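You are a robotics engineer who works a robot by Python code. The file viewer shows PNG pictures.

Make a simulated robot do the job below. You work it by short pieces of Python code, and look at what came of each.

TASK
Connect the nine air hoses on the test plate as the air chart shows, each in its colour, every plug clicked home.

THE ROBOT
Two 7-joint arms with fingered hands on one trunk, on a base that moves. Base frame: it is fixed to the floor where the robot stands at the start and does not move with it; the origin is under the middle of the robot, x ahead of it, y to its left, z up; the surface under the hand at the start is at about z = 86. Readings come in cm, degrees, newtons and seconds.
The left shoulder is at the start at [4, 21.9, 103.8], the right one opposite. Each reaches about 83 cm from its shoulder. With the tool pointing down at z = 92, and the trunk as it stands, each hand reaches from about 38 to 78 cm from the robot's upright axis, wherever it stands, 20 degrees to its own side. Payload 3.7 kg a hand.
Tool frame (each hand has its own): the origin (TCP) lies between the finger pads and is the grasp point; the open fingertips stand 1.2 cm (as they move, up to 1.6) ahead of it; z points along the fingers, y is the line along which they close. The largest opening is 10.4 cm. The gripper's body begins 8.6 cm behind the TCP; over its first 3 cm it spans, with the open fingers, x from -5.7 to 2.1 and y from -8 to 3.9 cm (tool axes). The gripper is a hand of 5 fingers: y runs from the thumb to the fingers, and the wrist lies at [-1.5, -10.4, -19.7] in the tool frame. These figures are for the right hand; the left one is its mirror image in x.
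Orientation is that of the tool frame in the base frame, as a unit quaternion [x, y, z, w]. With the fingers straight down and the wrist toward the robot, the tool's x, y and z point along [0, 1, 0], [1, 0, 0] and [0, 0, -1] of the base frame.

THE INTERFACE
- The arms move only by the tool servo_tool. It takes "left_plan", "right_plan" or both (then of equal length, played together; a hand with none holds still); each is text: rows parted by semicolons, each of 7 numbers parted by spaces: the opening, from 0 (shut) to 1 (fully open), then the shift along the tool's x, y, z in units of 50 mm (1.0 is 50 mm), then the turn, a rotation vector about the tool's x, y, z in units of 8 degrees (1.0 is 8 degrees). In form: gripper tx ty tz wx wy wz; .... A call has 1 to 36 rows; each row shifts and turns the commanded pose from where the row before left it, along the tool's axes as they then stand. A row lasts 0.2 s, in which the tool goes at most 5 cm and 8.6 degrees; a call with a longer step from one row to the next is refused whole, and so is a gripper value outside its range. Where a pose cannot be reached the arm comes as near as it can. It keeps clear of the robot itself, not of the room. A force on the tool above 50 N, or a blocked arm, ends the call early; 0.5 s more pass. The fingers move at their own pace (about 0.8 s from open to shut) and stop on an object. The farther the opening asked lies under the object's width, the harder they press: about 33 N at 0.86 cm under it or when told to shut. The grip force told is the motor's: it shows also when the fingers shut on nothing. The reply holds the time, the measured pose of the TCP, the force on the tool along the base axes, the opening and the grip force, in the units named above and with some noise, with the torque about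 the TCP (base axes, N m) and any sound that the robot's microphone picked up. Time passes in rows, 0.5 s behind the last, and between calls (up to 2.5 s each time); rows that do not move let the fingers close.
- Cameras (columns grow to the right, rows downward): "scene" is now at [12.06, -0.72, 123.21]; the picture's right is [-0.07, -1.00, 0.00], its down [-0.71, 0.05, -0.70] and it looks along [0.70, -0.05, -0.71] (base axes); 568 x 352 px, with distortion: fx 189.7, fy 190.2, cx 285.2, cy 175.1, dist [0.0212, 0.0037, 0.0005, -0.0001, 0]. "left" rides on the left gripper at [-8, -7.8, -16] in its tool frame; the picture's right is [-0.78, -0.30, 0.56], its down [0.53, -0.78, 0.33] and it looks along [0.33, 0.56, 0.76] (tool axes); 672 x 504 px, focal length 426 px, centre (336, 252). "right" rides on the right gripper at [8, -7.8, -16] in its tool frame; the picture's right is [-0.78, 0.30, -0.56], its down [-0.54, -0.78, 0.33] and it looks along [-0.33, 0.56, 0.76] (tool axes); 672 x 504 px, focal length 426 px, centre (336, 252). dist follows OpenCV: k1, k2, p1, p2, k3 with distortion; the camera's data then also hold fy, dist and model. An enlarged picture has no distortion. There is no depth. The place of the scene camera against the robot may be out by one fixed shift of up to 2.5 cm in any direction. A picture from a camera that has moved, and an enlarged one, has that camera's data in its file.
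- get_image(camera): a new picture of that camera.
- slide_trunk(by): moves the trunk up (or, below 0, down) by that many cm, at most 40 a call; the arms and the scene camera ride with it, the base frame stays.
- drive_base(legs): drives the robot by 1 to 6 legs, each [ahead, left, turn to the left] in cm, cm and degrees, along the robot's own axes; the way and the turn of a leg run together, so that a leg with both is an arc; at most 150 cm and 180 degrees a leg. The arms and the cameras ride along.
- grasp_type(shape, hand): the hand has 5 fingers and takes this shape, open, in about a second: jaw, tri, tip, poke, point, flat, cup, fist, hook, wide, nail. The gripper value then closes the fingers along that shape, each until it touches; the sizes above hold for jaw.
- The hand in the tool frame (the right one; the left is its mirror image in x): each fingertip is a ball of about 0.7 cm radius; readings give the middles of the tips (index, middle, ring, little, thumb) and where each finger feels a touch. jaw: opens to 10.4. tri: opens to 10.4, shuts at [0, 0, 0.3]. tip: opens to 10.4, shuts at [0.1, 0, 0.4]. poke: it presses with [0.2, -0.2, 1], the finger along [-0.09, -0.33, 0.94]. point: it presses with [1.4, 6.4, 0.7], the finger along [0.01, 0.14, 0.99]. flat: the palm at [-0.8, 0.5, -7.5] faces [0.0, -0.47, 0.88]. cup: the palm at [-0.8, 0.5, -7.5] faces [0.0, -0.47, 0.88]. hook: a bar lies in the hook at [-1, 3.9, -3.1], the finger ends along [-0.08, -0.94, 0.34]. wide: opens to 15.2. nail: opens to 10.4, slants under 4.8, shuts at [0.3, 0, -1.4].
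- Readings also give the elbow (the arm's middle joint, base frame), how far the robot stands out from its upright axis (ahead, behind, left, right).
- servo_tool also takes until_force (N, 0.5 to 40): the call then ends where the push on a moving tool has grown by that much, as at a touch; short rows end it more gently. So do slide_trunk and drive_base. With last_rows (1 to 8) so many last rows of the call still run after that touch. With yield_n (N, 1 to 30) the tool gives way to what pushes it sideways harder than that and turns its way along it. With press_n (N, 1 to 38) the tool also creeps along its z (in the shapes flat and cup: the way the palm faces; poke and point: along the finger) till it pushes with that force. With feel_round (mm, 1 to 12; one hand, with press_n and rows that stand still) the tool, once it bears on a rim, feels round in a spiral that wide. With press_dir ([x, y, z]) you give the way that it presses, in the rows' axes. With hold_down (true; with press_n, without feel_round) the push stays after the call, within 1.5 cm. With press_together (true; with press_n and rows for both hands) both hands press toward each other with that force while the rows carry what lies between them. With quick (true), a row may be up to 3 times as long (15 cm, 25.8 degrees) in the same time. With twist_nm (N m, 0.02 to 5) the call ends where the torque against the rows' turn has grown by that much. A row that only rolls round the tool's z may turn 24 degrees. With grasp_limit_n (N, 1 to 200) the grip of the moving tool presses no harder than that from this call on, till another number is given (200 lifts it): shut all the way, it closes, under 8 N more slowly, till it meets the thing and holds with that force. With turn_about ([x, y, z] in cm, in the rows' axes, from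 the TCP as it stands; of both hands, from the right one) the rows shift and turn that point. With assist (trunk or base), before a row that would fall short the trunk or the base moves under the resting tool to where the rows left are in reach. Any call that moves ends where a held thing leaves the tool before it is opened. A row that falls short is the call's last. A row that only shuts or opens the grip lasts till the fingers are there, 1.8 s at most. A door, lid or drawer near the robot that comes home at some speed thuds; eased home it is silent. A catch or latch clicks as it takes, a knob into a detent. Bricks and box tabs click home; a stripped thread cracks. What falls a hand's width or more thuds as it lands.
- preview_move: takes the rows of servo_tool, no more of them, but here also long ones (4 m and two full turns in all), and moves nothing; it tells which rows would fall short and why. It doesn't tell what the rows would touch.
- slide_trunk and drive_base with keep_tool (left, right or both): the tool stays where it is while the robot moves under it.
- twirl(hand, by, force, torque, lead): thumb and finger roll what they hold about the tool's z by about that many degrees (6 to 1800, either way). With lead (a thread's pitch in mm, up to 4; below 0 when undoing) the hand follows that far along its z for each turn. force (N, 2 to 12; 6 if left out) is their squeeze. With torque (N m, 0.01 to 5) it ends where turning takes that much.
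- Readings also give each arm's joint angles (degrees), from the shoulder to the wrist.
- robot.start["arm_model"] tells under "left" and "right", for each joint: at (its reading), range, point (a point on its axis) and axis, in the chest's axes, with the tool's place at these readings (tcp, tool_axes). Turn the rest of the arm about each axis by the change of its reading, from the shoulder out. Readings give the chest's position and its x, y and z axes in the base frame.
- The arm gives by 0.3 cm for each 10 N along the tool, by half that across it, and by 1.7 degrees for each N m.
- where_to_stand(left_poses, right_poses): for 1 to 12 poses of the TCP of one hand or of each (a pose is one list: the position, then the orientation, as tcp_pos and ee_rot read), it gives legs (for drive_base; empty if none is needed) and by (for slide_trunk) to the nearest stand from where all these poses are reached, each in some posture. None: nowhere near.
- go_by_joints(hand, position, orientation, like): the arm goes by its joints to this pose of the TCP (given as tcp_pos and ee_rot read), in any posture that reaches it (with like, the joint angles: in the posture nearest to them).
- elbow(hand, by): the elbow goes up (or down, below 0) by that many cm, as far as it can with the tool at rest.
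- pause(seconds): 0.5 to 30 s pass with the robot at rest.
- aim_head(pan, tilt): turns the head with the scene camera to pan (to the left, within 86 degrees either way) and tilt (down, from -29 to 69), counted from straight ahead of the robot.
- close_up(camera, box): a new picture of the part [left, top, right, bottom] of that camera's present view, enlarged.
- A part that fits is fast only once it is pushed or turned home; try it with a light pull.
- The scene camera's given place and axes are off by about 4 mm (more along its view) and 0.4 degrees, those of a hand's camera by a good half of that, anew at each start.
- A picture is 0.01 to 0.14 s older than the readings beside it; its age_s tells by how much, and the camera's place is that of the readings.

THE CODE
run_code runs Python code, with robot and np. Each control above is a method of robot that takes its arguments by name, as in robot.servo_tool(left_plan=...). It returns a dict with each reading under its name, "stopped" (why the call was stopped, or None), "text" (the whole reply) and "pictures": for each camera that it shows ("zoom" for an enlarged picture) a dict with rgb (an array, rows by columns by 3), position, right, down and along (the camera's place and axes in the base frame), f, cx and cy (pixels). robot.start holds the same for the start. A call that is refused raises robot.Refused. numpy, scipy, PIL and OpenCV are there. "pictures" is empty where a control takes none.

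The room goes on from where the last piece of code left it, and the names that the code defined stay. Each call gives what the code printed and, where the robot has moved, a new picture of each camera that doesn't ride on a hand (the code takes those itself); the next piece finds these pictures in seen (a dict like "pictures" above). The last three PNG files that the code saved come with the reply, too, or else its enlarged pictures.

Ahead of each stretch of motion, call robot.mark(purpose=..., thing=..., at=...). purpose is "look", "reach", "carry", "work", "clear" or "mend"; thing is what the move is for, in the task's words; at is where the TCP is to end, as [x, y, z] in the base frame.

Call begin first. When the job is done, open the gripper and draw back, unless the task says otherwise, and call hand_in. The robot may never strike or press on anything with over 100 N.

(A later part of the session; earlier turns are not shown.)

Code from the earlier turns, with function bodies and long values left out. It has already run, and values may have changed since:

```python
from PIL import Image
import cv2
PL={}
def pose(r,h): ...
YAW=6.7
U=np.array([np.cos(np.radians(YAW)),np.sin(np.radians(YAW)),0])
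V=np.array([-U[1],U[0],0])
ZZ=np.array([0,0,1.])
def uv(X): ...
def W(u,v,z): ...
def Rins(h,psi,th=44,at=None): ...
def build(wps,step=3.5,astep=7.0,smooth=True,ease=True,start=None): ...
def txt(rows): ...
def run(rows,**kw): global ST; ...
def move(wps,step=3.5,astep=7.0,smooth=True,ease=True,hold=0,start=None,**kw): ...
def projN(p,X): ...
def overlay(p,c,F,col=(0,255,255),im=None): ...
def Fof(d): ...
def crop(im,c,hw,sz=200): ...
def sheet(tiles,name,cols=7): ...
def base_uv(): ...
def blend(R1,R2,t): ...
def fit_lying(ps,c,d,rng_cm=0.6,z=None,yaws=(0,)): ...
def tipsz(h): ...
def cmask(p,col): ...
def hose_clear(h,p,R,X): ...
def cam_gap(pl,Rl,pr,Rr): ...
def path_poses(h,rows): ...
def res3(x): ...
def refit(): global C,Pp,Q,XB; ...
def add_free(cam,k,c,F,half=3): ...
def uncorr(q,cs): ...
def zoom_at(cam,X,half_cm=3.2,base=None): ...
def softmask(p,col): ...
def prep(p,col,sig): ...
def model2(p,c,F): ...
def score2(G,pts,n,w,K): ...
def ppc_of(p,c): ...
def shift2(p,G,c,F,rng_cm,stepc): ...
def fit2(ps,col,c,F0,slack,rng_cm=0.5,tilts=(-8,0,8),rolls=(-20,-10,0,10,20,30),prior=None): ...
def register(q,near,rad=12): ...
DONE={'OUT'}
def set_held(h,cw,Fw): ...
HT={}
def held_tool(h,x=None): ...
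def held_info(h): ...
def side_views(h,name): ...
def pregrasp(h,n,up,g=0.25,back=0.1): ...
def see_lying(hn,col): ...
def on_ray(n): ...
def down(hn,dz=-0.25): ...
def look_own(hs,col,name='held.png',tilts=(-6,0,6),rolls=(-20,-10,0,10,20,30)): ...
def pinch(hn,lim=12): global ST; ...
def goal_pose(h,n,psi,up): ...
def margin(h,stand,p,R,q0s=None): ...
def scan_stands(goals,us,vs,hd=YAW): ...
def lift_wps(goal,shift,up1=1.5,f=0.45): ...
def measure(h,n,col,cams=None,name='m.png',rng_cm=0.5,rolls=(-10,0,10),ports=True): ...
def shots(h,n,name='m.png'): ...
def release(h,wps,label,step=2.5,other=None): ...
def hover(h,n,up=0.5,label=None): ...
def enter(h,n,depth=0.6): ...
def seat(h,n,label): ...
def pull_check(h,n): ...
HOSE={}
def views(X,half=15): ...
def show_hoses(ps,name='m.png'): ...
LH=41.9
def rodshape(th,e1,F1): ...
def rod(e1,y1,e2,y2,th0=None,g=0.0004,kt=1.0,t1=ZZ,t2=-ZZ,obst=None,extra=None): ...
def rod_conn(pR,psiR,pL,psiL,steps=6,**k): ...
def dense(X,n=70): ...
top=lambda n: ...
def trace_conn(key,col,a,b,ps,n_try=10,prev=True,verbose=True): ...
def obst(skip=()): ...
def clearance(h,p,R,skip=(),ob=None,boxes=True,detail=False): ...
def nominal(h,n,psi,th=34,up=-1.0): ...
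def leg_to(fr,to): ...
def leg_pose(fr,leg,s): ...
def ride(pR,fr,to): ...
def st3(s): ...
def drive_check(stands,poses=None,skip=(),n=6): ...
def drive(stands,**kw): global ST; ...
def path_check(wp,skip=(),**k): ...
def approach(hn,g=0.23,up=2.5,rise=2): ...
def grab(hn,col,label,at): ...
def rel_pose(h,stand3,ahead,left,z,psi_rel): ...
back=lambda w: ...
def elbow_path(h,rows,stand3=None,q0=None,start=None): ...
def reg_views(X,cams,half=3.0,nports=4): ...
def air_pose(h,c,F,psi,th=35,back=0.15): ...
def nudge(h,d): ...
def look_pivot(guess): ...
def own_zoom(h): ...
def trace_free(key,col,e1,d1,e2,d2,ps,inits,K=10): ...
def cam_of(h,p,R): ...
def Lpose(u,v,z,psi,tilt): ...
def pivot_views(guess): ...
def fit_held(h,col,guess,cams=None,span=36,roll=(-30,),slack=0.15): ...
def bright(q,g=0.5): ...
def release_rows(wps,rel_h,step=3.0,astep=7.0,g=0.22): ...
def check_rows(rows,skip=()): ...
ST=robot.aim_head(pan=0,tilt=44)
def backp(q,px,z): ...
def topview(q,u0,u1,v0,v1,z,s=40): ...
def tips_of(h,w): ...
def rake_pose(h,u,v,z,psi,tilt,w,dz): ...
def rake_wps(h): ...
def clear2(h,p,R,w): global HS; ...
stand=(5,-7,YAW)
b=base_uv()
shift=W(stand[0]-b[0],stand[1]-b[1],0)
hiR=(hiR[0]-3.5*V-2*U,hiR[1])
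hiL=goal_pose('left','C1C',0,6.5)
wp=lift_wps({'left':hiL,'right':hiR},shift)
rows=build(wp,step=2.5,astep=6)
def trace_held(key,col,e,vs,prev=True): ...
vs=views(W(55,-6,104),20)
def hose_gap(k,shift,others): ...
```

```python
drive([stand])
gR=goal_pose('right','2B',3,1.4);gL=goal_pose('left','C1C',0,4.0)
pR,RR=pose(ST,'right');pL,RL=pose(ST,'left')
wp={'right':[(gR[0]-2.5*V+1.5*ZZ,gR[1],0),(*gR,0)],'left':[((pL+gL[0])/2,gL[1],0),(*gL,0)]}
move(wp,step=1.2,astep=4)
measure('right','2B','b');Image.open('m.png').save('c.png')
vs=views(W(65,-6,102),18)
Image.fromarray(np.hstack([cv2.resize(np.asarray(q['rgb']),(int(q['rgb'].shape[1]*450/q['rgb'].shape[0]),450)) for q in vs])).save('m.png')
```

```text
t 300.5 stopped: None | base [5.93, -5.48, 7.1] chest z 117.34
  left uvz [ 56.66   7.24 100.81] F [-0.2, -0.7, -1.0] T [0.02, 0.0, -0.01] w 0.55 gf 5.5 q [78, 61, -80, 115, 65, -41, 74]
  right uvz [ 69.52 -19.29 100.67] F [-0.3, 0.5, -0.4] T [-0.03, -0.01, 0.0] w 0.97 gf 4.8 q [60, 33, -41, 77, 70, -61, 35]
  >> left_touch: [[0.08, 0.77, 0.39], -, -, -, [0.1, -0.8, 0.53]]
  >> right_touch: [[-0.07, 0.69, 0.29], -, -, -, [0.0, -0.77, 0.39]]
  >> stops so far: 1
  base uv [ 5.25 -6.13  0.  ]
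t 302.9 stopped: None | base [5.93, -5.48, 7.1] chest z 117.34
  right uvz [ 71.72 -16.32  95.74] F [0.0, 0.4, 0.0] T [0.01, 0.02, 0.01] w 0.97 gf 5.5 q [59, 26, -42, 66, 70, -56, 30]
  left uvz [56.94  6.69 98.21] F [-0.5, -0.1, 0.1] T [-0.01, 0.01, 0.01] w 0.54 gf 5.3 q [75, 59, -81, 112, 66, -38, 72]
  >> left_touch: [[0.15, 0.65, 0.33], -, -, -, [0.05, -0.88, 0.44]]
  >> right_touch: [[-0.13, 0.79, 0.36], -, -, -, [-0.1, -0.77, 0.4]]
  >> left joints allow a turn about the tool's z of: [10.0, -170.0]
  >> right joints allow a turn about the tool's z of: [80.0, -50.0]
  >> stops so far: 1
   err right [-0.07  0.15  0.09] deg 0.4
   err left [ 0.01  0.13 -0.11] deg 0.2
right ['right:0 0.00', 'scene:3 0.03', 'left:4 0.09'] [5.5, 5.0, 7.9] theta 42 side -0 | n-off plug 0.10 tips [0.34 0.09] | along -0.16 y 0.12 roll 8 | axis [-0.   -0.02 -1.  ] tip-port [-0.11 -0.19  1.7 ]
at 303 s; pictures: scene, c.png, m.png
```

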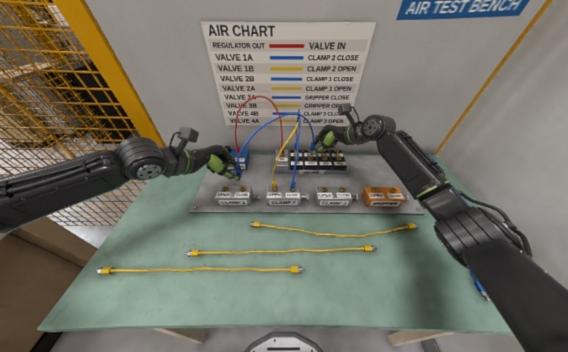

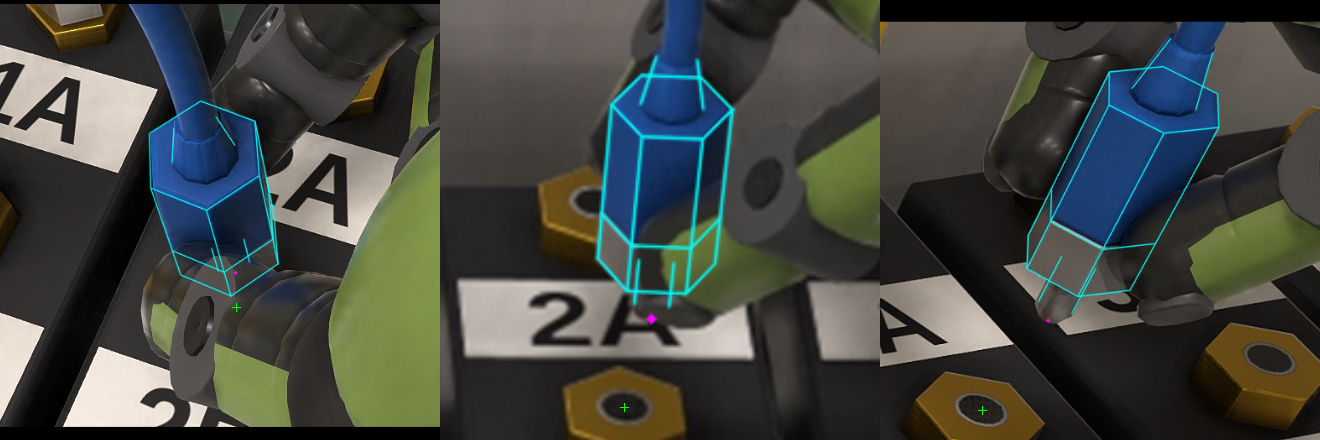

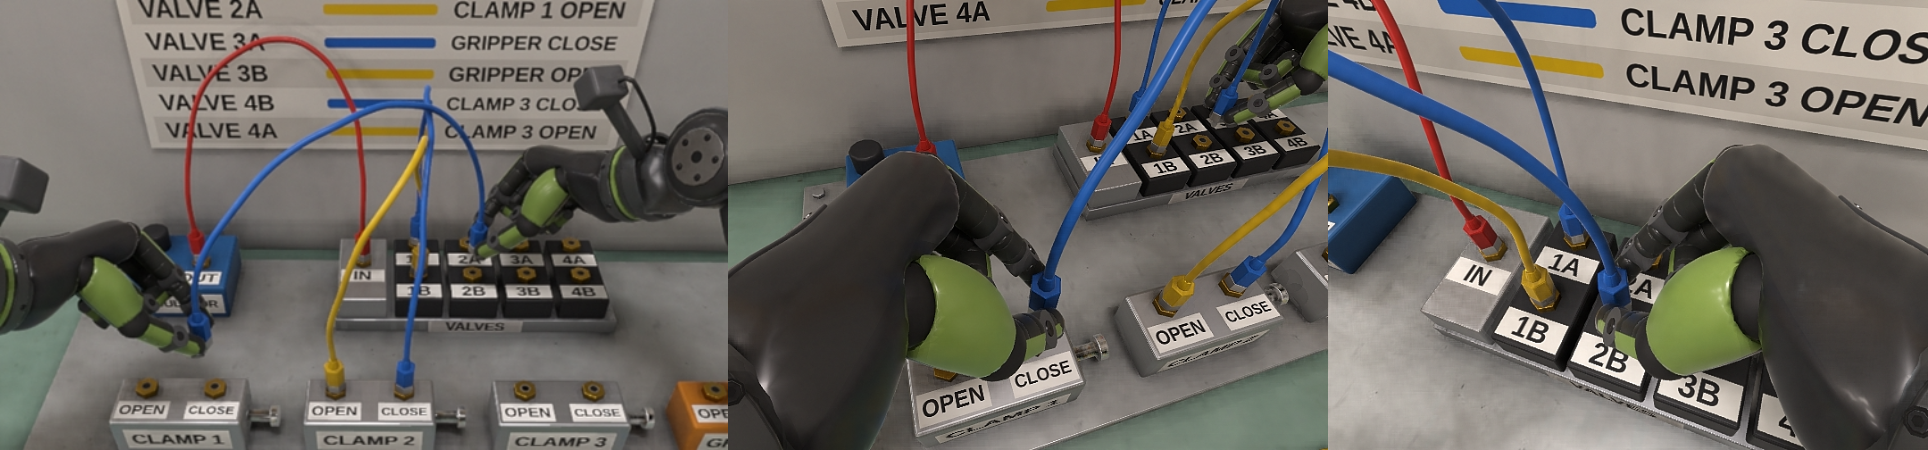

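```python
hover('right','2B',0.45,'blue plug to VALVE 2B')
measure('right','2B','b');
```

```text
t 303.7 stopped: None | base [5.93, -5.48, 7.1] chest z 117.34
  right uvz [ 71.8  -16.35  94.5 ] F [-0.6, -0.1, -0.8] T [0.06, 0.0, 0.0] w 0.97 gf 5.5 q [57, 25, -41, 65, 71, -54, 28]
  >> left_touch: [[0.16, 0.64, 0.4], -, -, -, [0.07, -0.82, 0.53]]
  >> right_touch: [[-0.14, 0.66, 0.39], -, -, -, [-0.18, -0.77, 0.39]]
  >> right joints allow a turn about the tool's z of: [80.0, -50.0]
  >> stops so far: 1
   err right [-0.01 -0.18  0.01] deg 0.2
right ['right:0 0.00', 'scene:2 0.02', 'left:3 0.08'] [5.2, 4.9, 8.1] theta 43 side 0 | n-off plug 0.22 tips [0.34 0.09] | along -0.15 y 0.10 roll 8 | axis [ 0.01 -0.01 -1.  ] tip-port [-0.03 -0.09  0.46]
at 304 s; pictures: scene, m.png
```

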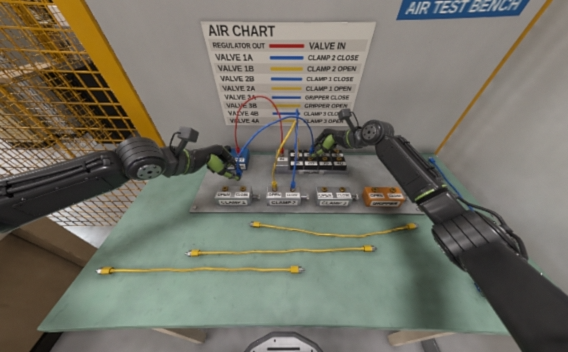

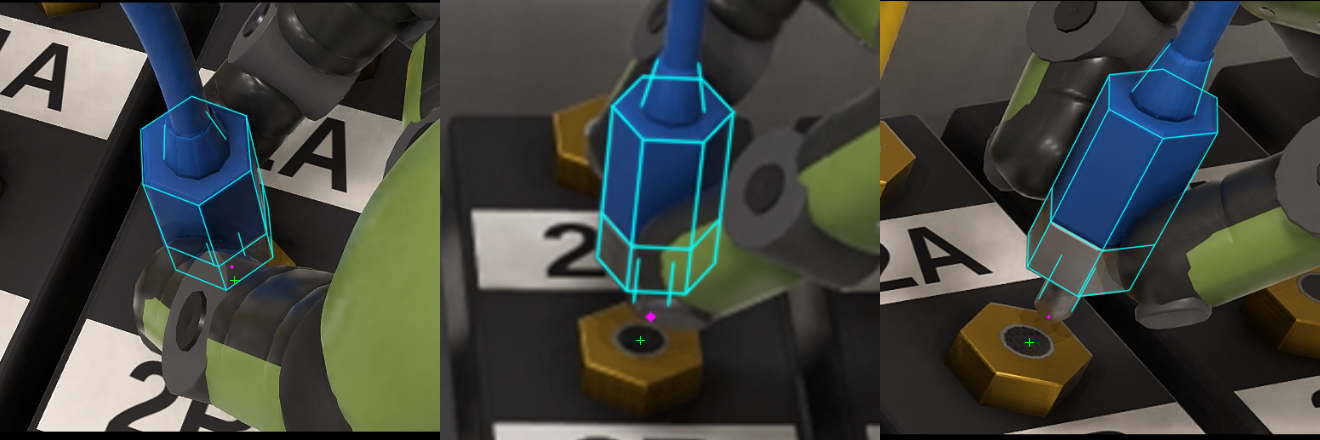

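```python
ok=seat('right','2B','blue plug into VALVE 2B');print(ok)
shots('right','2B')
```

```text
t 304.9 stopped: None | base [5.93, -5.48, 7.1] chest z 117.34
  right uvz [ 71.92 -16.21  94.28] F [0.2, 0.5, -0.4] T [0.0, 0.02, 0.01] w 0.97 gf 5.7 q [57, 25, -40, 64, 72, -54, 28]
  >> left_touch: [[0.08, 0.64, 0.43], -, -, -, [0.12, -0.77, 0.45]]
  >> right_touch: [[-0.06, 0.65, 0.38], -, -, -, [-0.17, -0.79, 0.41]]
  >> right joints allow a turn about the tool's z of: [80.0, -50.0]
  >> stops so far: 1
   err right [ 0.07  0.08 -0.06] deg 0.4
   tip-port [0.06 0.09 0.24]
t 306.3 stopped: None | base [5.93, -5.48, 7.1] chest z 117.38
  right uvz [ 71.88 -16.24  93.7 ] F [0.8, -0.8, 2.6] T [-0.04, 0.02, 0.03] w 1.02 gf 6.2 q [56, 25, -40, 64, 72, -53, 27]
  >> left_touch: [[0.02, 0.7, 0.38], -, -, -, [0.02, -0.84, 0.47]]
  >> right_touch: [[-0.02, 0.57, 0.3], -, -, -, [-0.01, -0.98, 0.39]]
  >> right joints allow a turn about the tool's z of: [80.0, -50.0]
  >> stops so far: 1
   err right [0.01 0.03 0.26] deg 0.4
   tip-port [ 0.04  0.07 -0.34]
t 308.5 stopped: None | base [5.93, -5.48, 7.1] chest z 117.42
  right uvz [ 72.03 -16.29  92.6 ] F [-0.7, -2.0, 17.9] T [0.06, 0.02, 0.03] w 0.8 gf 22.0 q [55, 24, -40, 62, 73, -52, 24]
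  >> left_touch: [[0.08, 0.73, 0.41], -, -, -, [0.22, -0.82, 0.49]]
  >> right_touch: [[0.15, 0.65, 0.29], -, -, -, [0.11, -0.77, 0.33]]
  >> right joints allow a turn about the tool's z of: [80.0, -40.0]
  >> heard: snap
  >> stops so far: 1
   moved [ 0.16 -0.05 -1.1 ]
   tip-port [ 0.22  0.03 -1.43]
t 309.8 stopped: None | base [5.93, -5.48, 7.1] chest z 117.39
  right uvz [ 71.84 -16.37  92.84] F [3.6, 0.7, -3.5] T [-0.03, -0.04, -0.02] w 0.72 gf 22.3 q [56, 25, -40, 64, 71, -53, 27]
  >> left_touch: [[0.06, 0.71, 0.39], -, -, -, [0.07, -0.75, 0.49]]
  >> right_touch: [[0.05, 0.69, 0.36], -, -, -, [-0.05, -0.79, 0.34]]
  >> right joints allow a turn about the tool's z of: [80.0, -50.0]
  >> stops so far: 1
   pull 3.5 N, rose 0.24
True
at 310 s; pictures: scene, m.png
```

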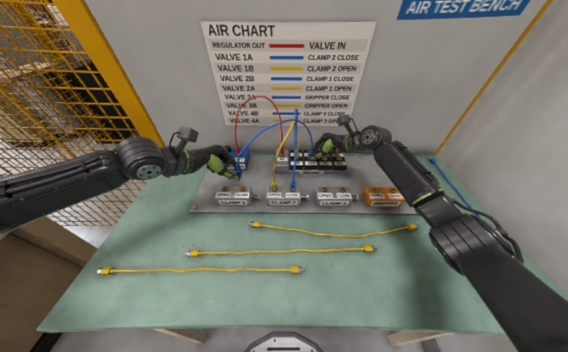

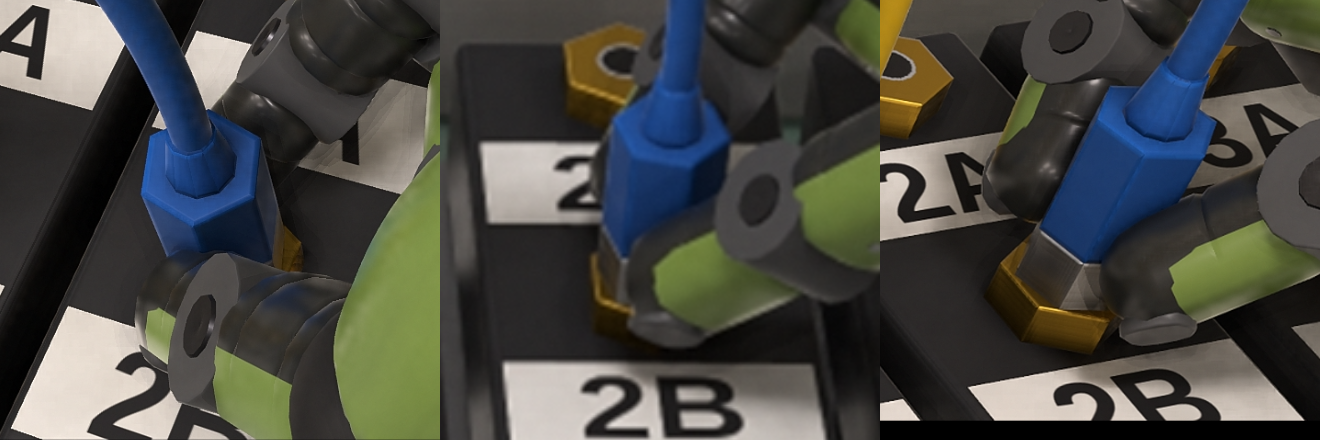

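```python
DONE.add('2B')
hover('left','C1C',0.7,'blue plug to CLAMP 1 CLOSE')
measure('left','C1C','b');
```

```text
t 311.2 stopped: None | base [5.92, -5.48, 7.1] chest z 117.39
  left uvz [56.81  6.55 94.98] F [-0.1, -0.9, -0.7] T [-0.02, -0.02, 0.03] w 0.59 gf 5.5 q [71, 59, -81, 111, 61, -35, 74]
  >> left_touch: [[0.02, 0.76, 0.44], -, -, -, [0.07, -0.91, 0.46]]
  >> right_touch: [[-0.01, 0.73, 0.39], -, -, -, [-0.05, -0.7, 0.31]]
  >> left joints allow a turn about the tool's z of: [10.0, -170.0]
  >> stops so far: 1
   err left [-0.11 -0.01 -0.04] deg 0.2
left ['left:1 0.10', 'scene:3 0.03'] [5.8, 4.4] theta 42 side -1 | n-off plug 0.12 tips [0.46 0.06] | along 0.14 y 0.36 roll -11 | axis [ 0.    0.05 -1.  ] tip-port [-0.    0.24  0.57]
at 311 s; pictures: scene, m.png
```

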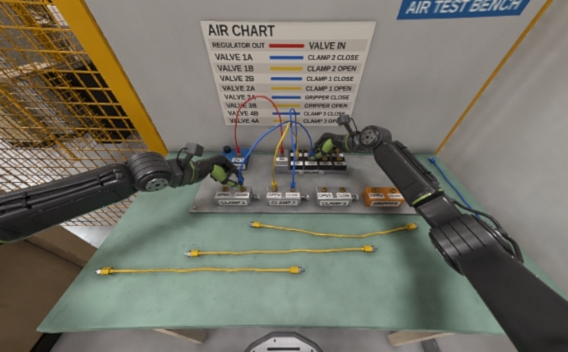

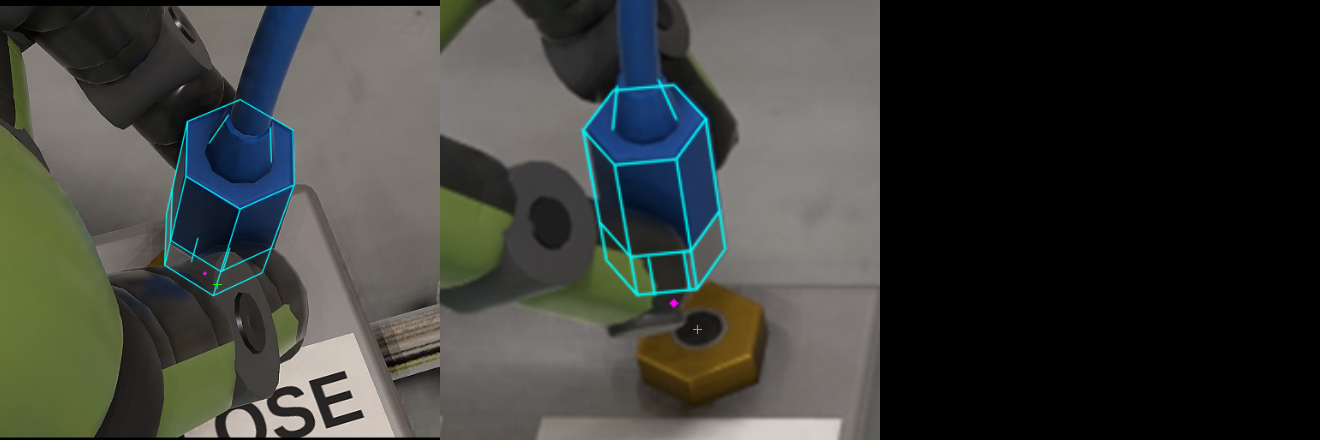

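```python
ok=seat('left','C1C','blue plug into CLAMP 1 CLOSE');print(ok)
shots('left','C1C')
```

```text
t 312.0 stopped: None | base [5.93, -5.48, 7.1] chest z 117.39
  left uvz [56.84  6.4  94.64] F [-0.2, 0.6, -1.2] T [0.02, 0.06, 0.01] w 0.59 gf 5.4 q [69, 59, -81, 110, 63, -31, 73]
  >> left_touch: [[-0.01, 0.68, 0.4], -, -, -, [0.08, -0.8, 0.52]]
  >> right_touch: [[-0.01, 0.76, 0.34], -, -, -, [0.07, -0.79, 0.28]]
  >> left joints allow a turn about the tool's z of: [10.0, -150.0]
  >> stops so far: 1
   err left [ 0.01 -0.04 -0.07] deg 0.2
   tip-port [ 0.01 -0.05  0.23]
t 313.2 stopped: None | base [5.93, -5.48, 7.1] chest z 117.4
  left uvz [56.83  6.5  93.98] F [0.9, -0.3, 2.1] T [-0.04, -0.01, 0.05] w 0.59 gf 5.2 q [68, 59, -81, 110, 62, -30, 73]
  >> left_touch: [[0.01, 0.71, 0.4], -, -, -, [0.07, -0.78, 0.44]]
  >> right_touch: [[0.01, 0.76, 0.41], -, -, -, [-0.01, -0.69, 0.28]]
  >> left joints allow a turn about the tool's z of: [10.0, -150.0]
  >> stops so far: 1
   err left [0.   0.07 0.17] deg 0.2
   tip-port [ 0.01  0.05 -0.42]
t 315.0 stopped: None | base [5.93, -5.48, 7.1] chest z 117.43
  left uvz [56.97  6.5  92.74] F [0.0, 3.1, 19.0] T [-0.02, 0.06, 0.01] w 0.53 gf 21.8 q [66, 59, -81, 108, 61, -28, 72]
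  >> left_touch: [[-0.08, 0.72, 0.43], -, -, -, [0.0, -0.68, 0.4]]
  >> right_touch: [[-0.02, 0.65, 0.41], -, -, -, [0.01, -0.66, 0.3]]
  >> left joints allow a turn about the tool's z of: [10.0, -150.0]
  >> heard: snap
  >> stops so far: 1
   moved [ 0.14 -0.01 -1.24]
   tip-port [ 0.18  0.03 -1.66]
t 316.1 stopped: None | base [5.93, -5.48, 7.1] chest z 117.39
  left uvz [56.89  6.54 93.08] F [3.5, 0.5, -7.0] T [-0.01, -0.05, -0.02] w 0.46 gf 22.0 q [67, 59, -81, 109, 61, -30, 73]
  >> left_touch: [[-0.08, 0.69, 0.39], -, -, -, [0.17, -0.68, 0.32]]
  >> right_touch: [[0.0, 0.71, 0.44], -, -, -, [0.18, -0.65, 0.3]]
  >> left joints allow a turn about the tool's z of: [10.0, -150.0]
  >> stops so far: 1
   pull 7.0 N, rose 0.34
True
at 316 s; pictures: scene, m.png
```

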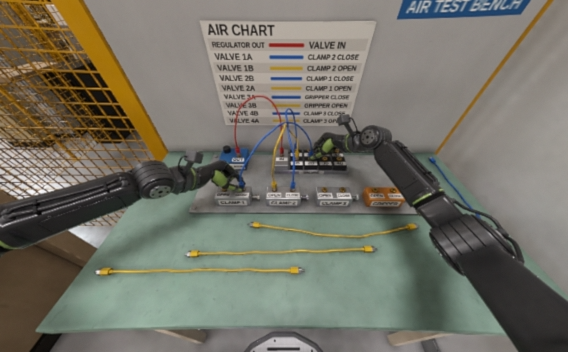

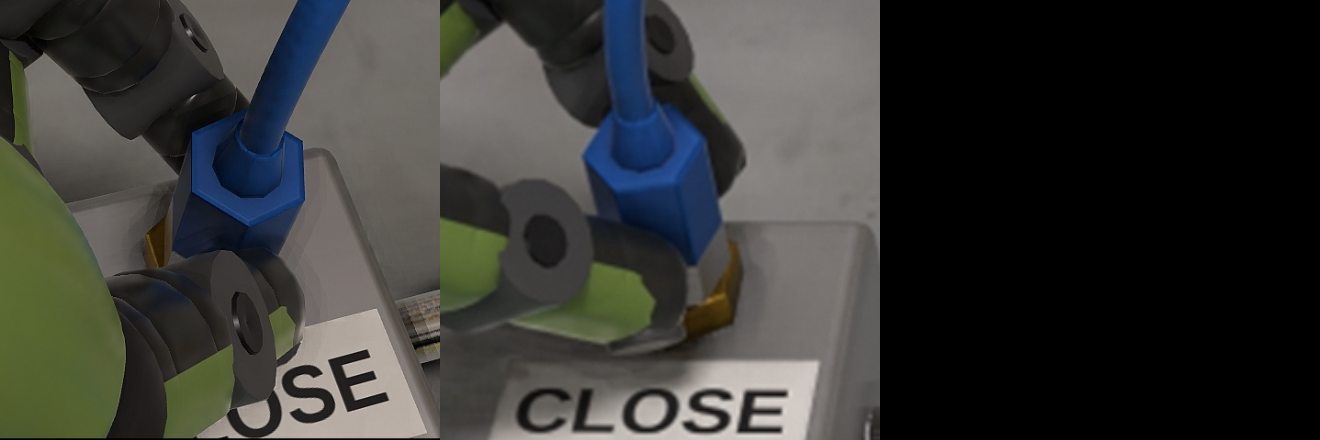

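```python
DONE.add('C1C')
vs=views(W(65,-6,102),18)
HOSE.pop('2B');trace_conn('2B','b','2B','C1C',vs,n_try=3);trace_conn('1B','y','1B','C2O',vs,n_try=3);trace_conn('1A','b','1A','C2C',vs,n_try=3)
show_hoses(vs)
wps={'left':[(W(58,13,97.5),Rins('left',0,28),0.22),(W(61,17,98),Rins('left',0,-5),0.23)],
     'right':[(W(69,-23,97.5),Rins('right',2,30),0.22),(W(63,-29,98),Rins('right',0,-5),0.23)]}
rows,wp=release_rows(wps,['left','right']);check_rows(rows,skip=('2B','C1C'))
stand=(-17.3,-6.2,YAW)
drive_check([stand],poses={h:wp[h][-1][:2] for h in wp})
```

```text
2B 2.6 [[71.9, -16.1, 95.0], [71.7, -15.2, 99.0], [70.8, -13.4, 102.8], [69.5, -11.0, 106.1], [67.6, -8.0, 108.3], [65.0, -4.7, 108.7], [62.5, -1.6, 107.4], [60.3, 1.2, 105.1], [58.6, 3.7, 102.1], [57.5, 5.6, 98.4]]
1B 9.0 [[72.0, -10.9, 95.0], [72.2, -10.6, 99.2], [71.6, -8.2, 102.8], [70.0, -6.9, 106.3], [67.2, -7.6, 109.4], [63.5, -7.4, 110.8], [59.8, -5.8, 109.8], [57.4, -4.5, 106.8], [56.5, -3.6, 102.7], [56.8, -3.4, 98.5]]
1A 5.3 [[76.8, -10.9, 95.0], [77.3, -10.7, 99.1], [77.4, -10.0, 103.3], [75.9, -9.1, 107.0], [72.7, -8.6, 109.5], [68.7, -9.0, 110.3], [64.8, -9.6, 109.1], [61.7, -9.7, 106.4], [59.4, -9.3, 102.7], [57.8, -9.1, 98.6]]
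12 rows every row is in reach
left clear [0.2, 0.2, 1.5, 3.0, 3.3, 4.0, 4.4, 4.8, 5.0, 5.3, 5.6, 5.7]
right clear [0.1, 0.1, 1.3, 2.9, 3.2, 4.5, 4.7, 5.0, 5.5, 6.1, 6.0, 5.8]
elbow -48.3
hand gap 22.2
drive clearance {'left': [6.2, 6.2, 6.7, 8.6, 11.0, 14.0], 'right': [5.8, 5.8, 5.8, 7.3, 9.7, 12.5]}
at 316 s; pictures: scene, m.png
```

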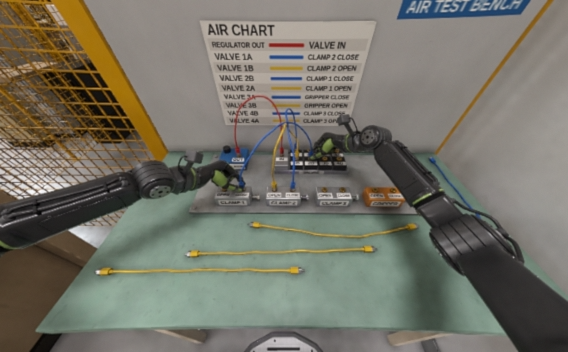

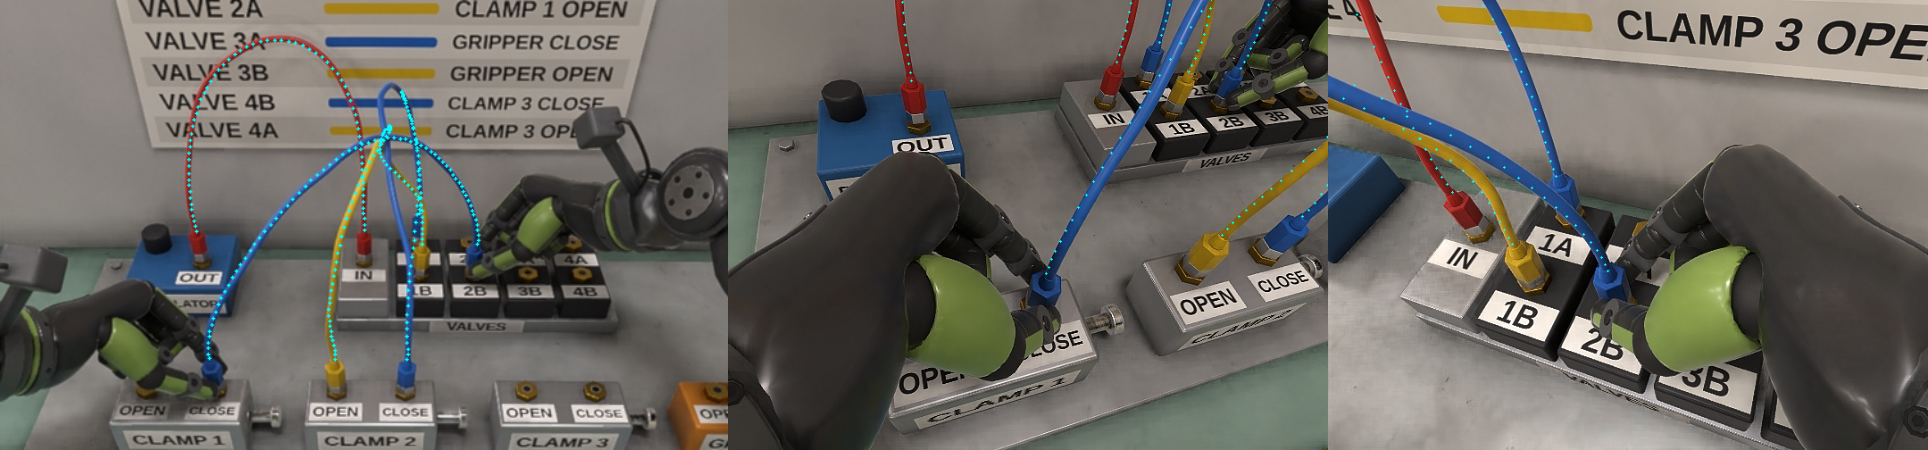

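```python
robot.mark(purpose='clear',thing='blue hose VALVE 2B - CLAMP 1 CLOSE',at=wp['right'][-1][0].round(1).tolist())
run(rows)
robot.mark(purpose='reach',thing='yellow hose for VALVE 2A - CLAMP 1 OPEN',at=PL['y2R'][0].round(1).tolist())
drive([stand])
hn={'left':'y2L','right':'y2R'}
def locate(hn,col,rng=0.6,yaws=(-3,0,3),cams=None):
    T=[]
    for h,n in hn.items():
        c,d=PL[n];qs=[q for q in (zoom_at(k,c,3) for k in (cams or (h,'scene'))) if q is not None and (softmask(q,col)>0.5).mean()>0.01]
        if not qs: print(n,'not seen');continue
        c1,d1,sc=fit_lying(qs,c,d,rng,yaws=yaws)
        print(h,n,len(qs),'was',uv(c),'now',uv(c1),uv(d1),'%.2f'%sc);PL[n]=(c1,d1)
        T+=[crop(overlay(q,c1,Fof(d1)),projN(q,c1),3*ppc_of(q,c1),440) for q in qs]
    sheet(T,'m.png',len(T))
locate(hn,'y')
wp,ok=approach(hn);print(ok)
```

```text
t 319.6 stopped: None | base [5.92, -5.48, 7.1] chest z 117.72
  left uvz [61.08 16.87 97.76] F [-0.4, 0.3, -0.5] T [-0.02, 0.03, 0.0] w 2.42 gf 0.1 q [87, 50, -87, 102, 56, -72, 55]
  right uvz [ 62.85 -28.83  97.4 ] F [-0.8, -1.2, 1.0] T [0.03, 0.02, 0.0] w 2.42 gf 0.0 q [64, 42, -54, 98, 43, -86, 43]
  >> left joints allow a turn about the tool's z of: [130.0, -150.0]
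  >> right joints allow a turn about the tool's z of: [130.0, -120.0]
  >> stops so far: 1
t 321.9 stopped: None | base [-16.62, -8.24, 6.8] chest z 117.82
  left uvz [38.69 16.42 97.74] F [0.4, 0.3, -0.4] T [-0.01, 0.02, -0.01] w 2.42 gf 0.1 q [87, 50, -87, 102, 56, -72, 55]
  right uvz [ 40.2  -29.46  97.44] F [0.8, 0.4, 0.0] T [0.0, 0.02, -0.01] w 2.42 gf 0.1 q [64, 42, -54, 98, 43, -86, 42]
  >> stops so far: 1
  base uv [-17.47  -6.24   0.  ]
left y2L 2 was [39.18 16.7  86.68] now [39.21 16.48 86.69] [-0.03  1.    0.  ] 0.46
right y2R 2 was [ 40.65 -29.11  86.68] now [ 40.69 -29.04  86.69] [ 0.03 -1.    0.  ] 0.66
10 rows: every row is in reach
left fingertips at the last pose, as now bent (base frame): [[39.0, 21.1, 86.8], [37.1, 17.2, 90.4], [36.6, 17.4, 92.2], [36.4, 17.5, 93.4], [35.3, 20.5, 86.7]]
right fingertips at the last pose, as now bent (base frame): [[45.8, -23.8, 86.7], [42.7, -20.6, 90.4], [42.4, -21.0, 92.1], [42.2, -21.1, 93.3], [41.9, -24.3, 86.5]]
left path clearance [13.5, 13.1, 12.6, 12.0, 11.5, 10.8, 9.9, 9.1, 8.7]
right path clearance [12.0, 11.6, 11.2, 10.7, 10.2, 9.5, 8.8, 8.0, 7.6]
True
at 322 s; pictures: scene, m.png
```

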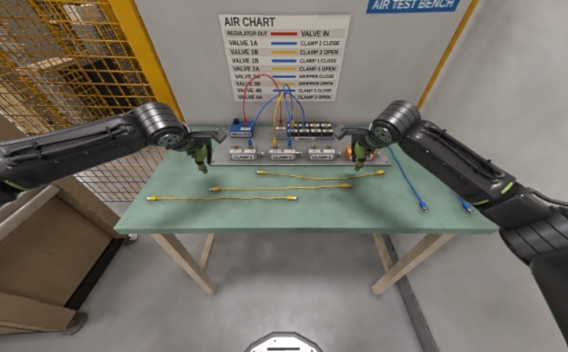

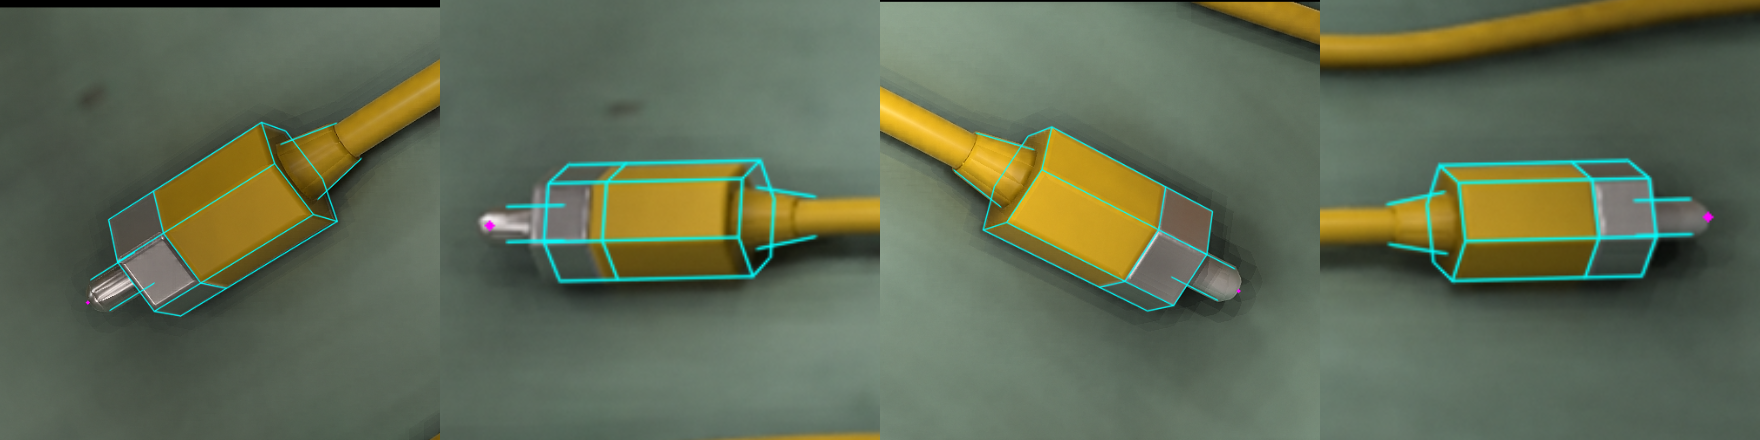

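```python
def reach_down(hn,label,g=0.2,dz=-0.2):
    wp={}
    for h,n in hn.items():
        p,R=pose(ST,h);a=pregrasp(h,n,1.6,g=g)
        wp[h]=[(p*0.35+0.65*a[0]+1.0*ZZ,blend(R,a[1],0.7),g),a,pregrasp(h,n,dz,g=g)]
    rows=build(wp,step=1.6,astep=7)
    for h in rows: rows[h]+=[[g,0,0,0,0,0,0]]
    r=robot.preview_move(**{h+'_plan':txt(v) for h,v in rows.items()})
    if 'every row is in reach' not in r['text']: print(r['text'][:600]);return False
    h0=list(hn)[-1];robot.mark(purpose='reach',thing=label,at=wp[h0][-1][0].round(1).tolist())
    run(rows)
    for h in hn: print(h,'err',uv(pose(ST,h)[0]-wp[h][-1][0]),tipsz(h)[1].round(2).tolist())
    Image.fromarray(np.hstack([bright(own_zoom(h),0.75) for h in hn])).save('m.png');return True
reach_down(hn,'both plugs of the yellow hose')
```

```text
t 324.8 stopped: None | base [-16.61, -8.24, 6.8] chest z 117.74
  left uvz [39.3  16.03 86.88] F [-0.3, -1.1, 4.5] T [0.0, 0.09, 0.03] w 2.23 gf 0.0 q [81, 20, -112, 84, 27, -99, 60]
  right uvz [ 40.86 -28.46  86.9 ] F [-1.3, 1.4, 6.4] T [-0.1, 0.09, -0.05] w 2.01 gf 0.1 q [64, 22, -87, 82, 5, -100, 42]
  >> left_touch: [-, -, -, -, [-0.1, -2.15, 1.28]]
  >> right_touch: [[0.25, 2.02, 1.26], -, -, -, [-0.01, -2.16, 1.2]]
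  >> left joints allow a turn about the tool's z of: [120.0, -80.0]
  >> right joints allow a turn about the tool's z of: [80.0, -110.0]
  >> stops so far: 1
left err [ 0.06 -0.06  0.18] [[41.07, 16.39, 86.73], [37.48, 16.42, 86.78]]
right err [0.17 0.2  0.2 ] [[42.67, -28.65, 86.81], [39.04, -28.93, 86.84]]
at 325 s; pictures: scene, m.png
```

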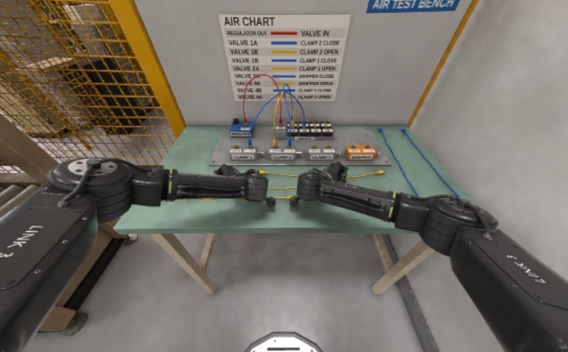

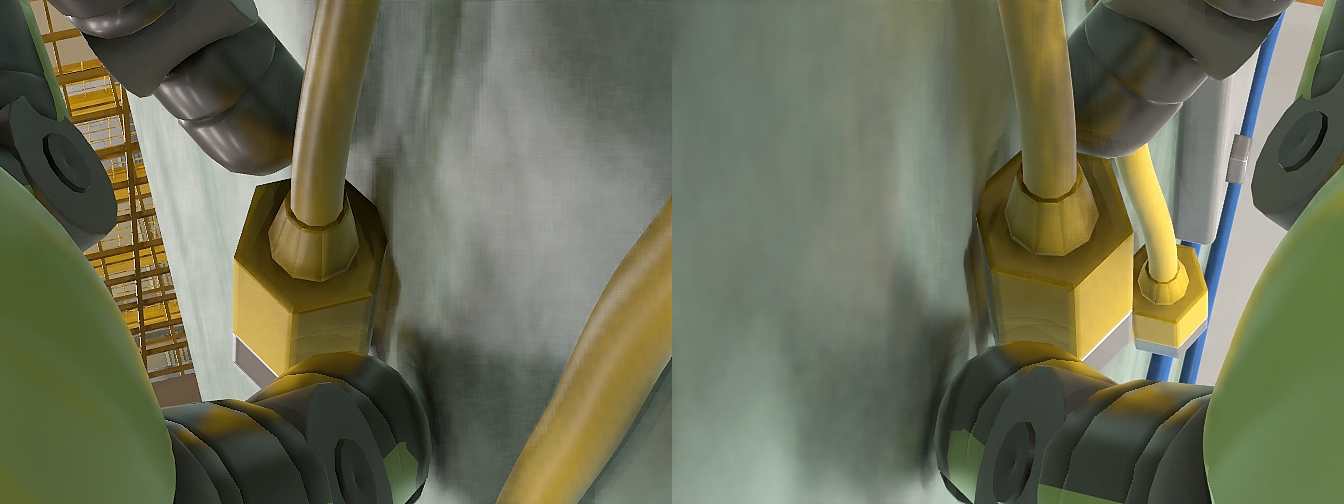

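```python
def pinch_lift(hn,col,label,at):
    pinch(hn)
    wp={h:[(pose(ST,h)[0]+ZZ*2.2-0.3*PL[n][1],None,0)] for h,n in hn.items()}
    robot.mark(purpose='carry',thing=label,at=np.round(at,1).tolist())
    move(wp,step=0.9)
    if not ST['stopped']: look_own(list(hn),col)
pinch_lift(hn,'y','yellow hose to VALVE 2A and CLAMP 1 OPEN',nominal('right','2A',5,35,1.5)[0])
```

```text
t 326.1 stopped: None | base [-16.6, -8.24, 6.8] chest z 117.74
  left uvz [39.45 15.96 86.97] F [0.0, 0.1, 4.8] T [0.04, -0.07, 0.03] w 0.67 gf 11.7 q [81, 20, -112, 84, 27, -99, 61]
  right uvz [ 40.85 -28.66  86.91] F [1.7, 0.2, 5.0] T [-0.04, -0.08, 0.02] w 0.95 gf 12.4 q [64, 22, -87, 82, 5, -100, 42]
  >> left_touch: [[-0.16, 0.89, 0.63], -, -, -, [-0.02, -0.74, 0.43]]
  >> right_touch: [[0.02, 1.16, 0.68], -, -, -, [-0.1, -0.7, 0.37]]
  >> left joints allow a turn about the tool's z of: [120.0, -80.0]
  >> right joints allow a turn about the tool's z of: [80.0, -110.0]
  >> stops so far: 1
left [[-0.06, 1.2, 0.48], [0.23, -1.31, 0.25]]
right [[-0.08, 1.48, 0.45], [-0.23, -1.14, 0.3]]
t 327.5 stopped: None | base [-16.61, -8.24, 6.8] chest z 117.69
  left uvz [39.39 15.66 88.96] F [-0.5, 0.9, 1.1] T [0.0, -0.01, 0.04] w 0.51 gf 5.0 q [82, 20, -110, 86, 28, -101, 59]
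  right uvz [ 40.68 -28.51  88.75] F [0.2, -1.3, -1.1] T [0.02, 0.02, 0.02] w 0.86 gf 5.4 q [66, 22, -86, 85, 6, -102, 40]
  >> left_touch: [[0.01, 0.71, 0.42], -, -, -, [-0.04, -0.89, 0.56]]
  >> right_touch: [[-0.16, 0.77, 0.28], -, -, -, [0.06, -0.73, 0.55]]
  >> left joints allow a turn about the tool's z of: [120.0, -70.0]
  >> right joints allow a turn about the tool's z of: [80.0, -120.0]
  >> stops so far: 1
   err left [-0.07  0.01 -0.21] 
   err right [-0.16 -0.15 -0.36] 
left theta 40 side -2 | n-off plug 0.29 tips [0.38 0.23] | along 0.29 y -0.12 roll -5 [3.2]
right theta 36 side 3 | n-off plug 0.18 tips [0.34 0.12] | along 0.16 y 0.33 roll 10 [4.3]
at 327 s; pictures: scene, held.png
```

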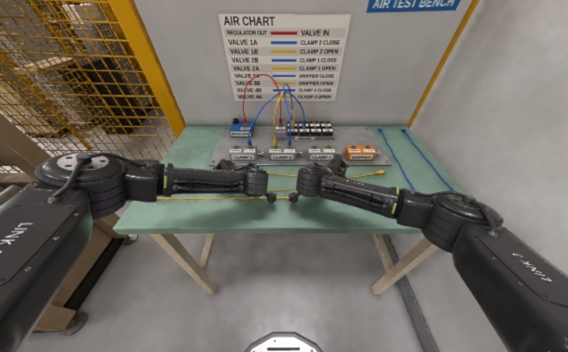

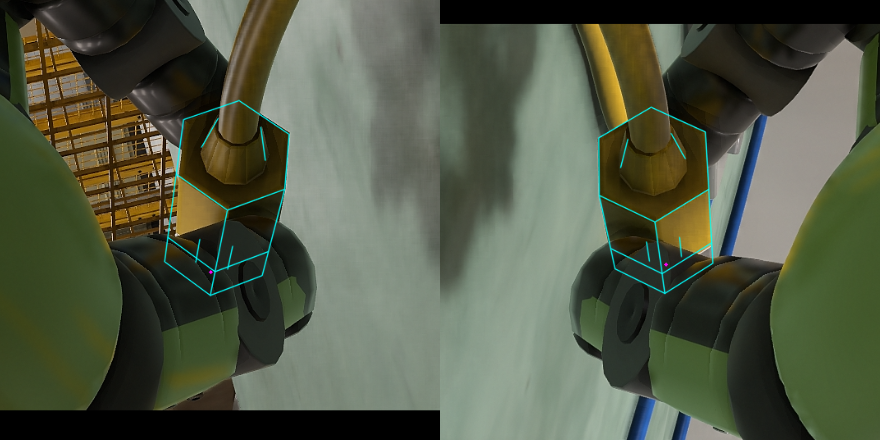

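```python
for psi in (0,5,10,15,20):
    g=goal_pose('right','2A',psi,-1.2);g2=goal_pose('right','2A',psi,1.5);print('R',psi,clearance('right',*g,skip=('2A',),detail=True),'|',clearance('right',*g2,skip=('2A',),detail=True))
for psi in (-20,-10,0,10):
    g=goal_pose('left','C1O',psi,-1.2);print('L',psi,clearance('left',*g,skip=('C1O',),detail=True))
gR=goal_pose('right','2A',10,-1);gL=goal_pose('left','C1O',0,-1)
scan_stands([('left',gL),('right',gR)],[4,8,12],[-12,-8,-4,0])
```

```text
R 0 0.8 plug 2B s19 | 1.2 hose 2B s19
R 5 0.9 block s0 | 1.5 wall s11
R 10 0.9 block s0 | 1.2 wall s11
R 15 0.8 wall s51 | 0.8 wall s51
R 20 0.2 wall s63 | 0.2 wall s63
L -20 1.1 block s16
L -10 1.1 block s16
L 0 1.1 block s16
L 10 1.1 block s16
4 [(-12, [45, -99]), (-8, [41, -99]), (-4, [39, -99]), (0, [37, -99])]
8 [(-12, [36, 42]), (-8, [32, 45]), (-4, [30, 44]), (0, [28, 41])]
12 [(-12, [27, 50]), (-8, [24, 55]), (-4, [21, 59]), (0, [19, 60])]
at 327 s; pictures: none, as the robot has not moved
```

```python
stand=(10,-8,YAW);b=base_uv();shift=W(stand[0]-b[0],stand[1]-b[1],0)
hiR=goal_pose('right','2A',8,10);hiR=(hiR[0]-4*V-3*U,hiR[1]);hiL=goal_pose('left','C1O',0,10);hiL=(hiL[0]-2*V+2*U,hiL[1])
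def lift_plan(goal,shift):
    wp=lift_wps(goal,shift)
    for h in wp:
        p,R=pose(ST,h);a=R@HT[h][1][:,0];wp[h][0]=(p+2*ZZ-0.4*a,blend(R,wp[h][-1][1],0.1),0)
        print(h,[uv(w[0]).round(1).tolist() for w in wp[h]])
    return wp
wp=lift_plan({'left':hiL,'right':hiR},shift)
rows=build(wp,step=2.5,astep=6);check_rows(rows)
drive_check([stand],poses={h:wp[h][-1][:2] for h in wp})
```

```text
left [[39.4, 15.3, 90.9], [36.9, 14.4, 102.2], [31.8, 12.0, 104.5]]
right [[40.6, -28.1, 90.7], [42.4, -25.2, 102.0], [46.0, -18.5, 104.4]]
18 rows every row is in reach
left clear [8.8, 9.7, 10.8, 12.1, 13.5, 14.9, 16.3, 17.7, 18.5, 19.1, 19.7, 20.3, 20.9, 21.5, 22.1, 22.7, 23.1, 23.3]
right clear [7.7, 8.5, 9.1, 9.7, 10.5, 11.4, 12.5, 13.5, 13.7, 13.7, 13.7, 13.6, 13.6, 13.6, 13.7, 13.7, 13.2, 13.0]
elbow -43.1
hand gap 2.7
drive clearance {'left': [19.5, 15.4, 11.6, 8.4, 5.9, 5.3], 'right': [10.3, 8.8, 8.5, 6.6, 5.2, 4.3]}
at 327 s; pictures: scene
```

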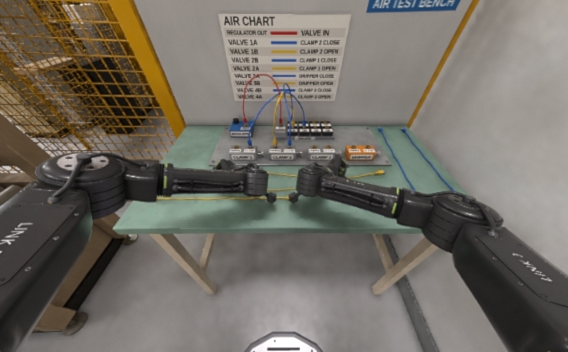

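```python
move(wp,step=2.5,astep=6)
look_own(['left','right'],'y',rolls=(-10,0,10))
vs=views(W(50,-5,106),22)
trace_held('2A','y',('right','left'),vs);show_hoses(vs)
for t in np.linspace(0.4,1,7): print(round(t,1),hose_gap('2A',shift*t,['1A','1B','2B','red']))
```

```text
t 332.0 stopped: None | base [-16.61, -8.24, 6.8] chest z 117.79
  left uvz [ 31.65  12.25 104.48] F [0.1, -0.5, -0.1] T [0.02, 0.0, 0.01] w 0.71 gf 5.5 q [75, 72, -72, 117, 81, -42, 60]
  right uvz [ 45.95 -18.41 104.54] F [0.7, 0.8, -1.0] T [-0.02, -0.01, 0.01] w 0.91 gf 5.5 q [64, 26, -34, 73, 68, -75, 32]
  >> left_touch: [[0.02, 0.7, 0.37], -, -, -, [0.15, -0.9, 0.54]]
  >> right_touch: [[-0.14, 0.77, 0.32], -, -, -, [0.03, -0.69, 0.5]]
  >> left joints allow a turn about the tool's z of: [190.0, -140.0]
  >> right joints allow a turn about the tool's z of: [90.0, -60.0]
  >> stops so far: 1
   err left [-0.2   0.3  -0.05] deg 0.5
   err right [-0.02  0.11  0.19] deg 0.4
left theta 42 side 0 | n-off plug 0.50 tips [ 0.39 -0.02] | along 0.30 y 0.09 roll 0 [5.4]
right theta 41 side 5 | n-off plug 0.21 tips [0.36 0.04] | along 0.17 y 0.24 roll 7 [5.0]
2A 3.2 [[46.0, -18.1, 106.2], [45.6, -17.4, 108.8], [44.8, -15.8, 111.3], [43.6, -13.7, 113.1], [42.3, -11.2, 114.2], [40.8, -8.6, 115.0], [39.4, -5.9, 115.4], [38.0, -3.2, 115.5], [36.6, -0.5, 115.2], [35.3, 2.2, 114.6], [34.1, 4.9, 113.7], [33.0, 7.4, 112.4], [32.2, 9.6, 110.5], [31.7, 11.2, 108.0]]
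0.4 {'1A': np.float64(10.0), '1B': np.float64(10.0), '2B': np.float64(14.7), 'red': np.float64(22.8)}
0.5 {'1A': np.float64(8.9), '1B': np.float64(8.2), '2B': np.float64(12.5), 'red': np.float64(20.8)}
0.6 {'1A': np.float64(7.8), '1B': np.float64(6.7), '2B': np.float64(10.5), 'red': np.float64(19.0)}
0.7 {'1A': np.float64(6.7), '1B': np.float64(5.4), '2B': np.float64(8.7), 'red': np.float64(17.5)}
0.8 {'1A': np.float64(5.8), '1B': np.float64(4.7), '2B': np.float64(7.5), 'red': np.float64(16.2)}
0.9 {'1A': np.float64(5.2), '1B': np.float64(4.6), '2B': np.float64(7.0), 'red': np.float64(14.4)}
1.0 {'1A': np.float64(4.9), '1B': np.float64(5.2), '2B': np.float64(6.7), 'red': np.float64(12.5)}
at 333 s; pictures: scene, held.png, m.png
```

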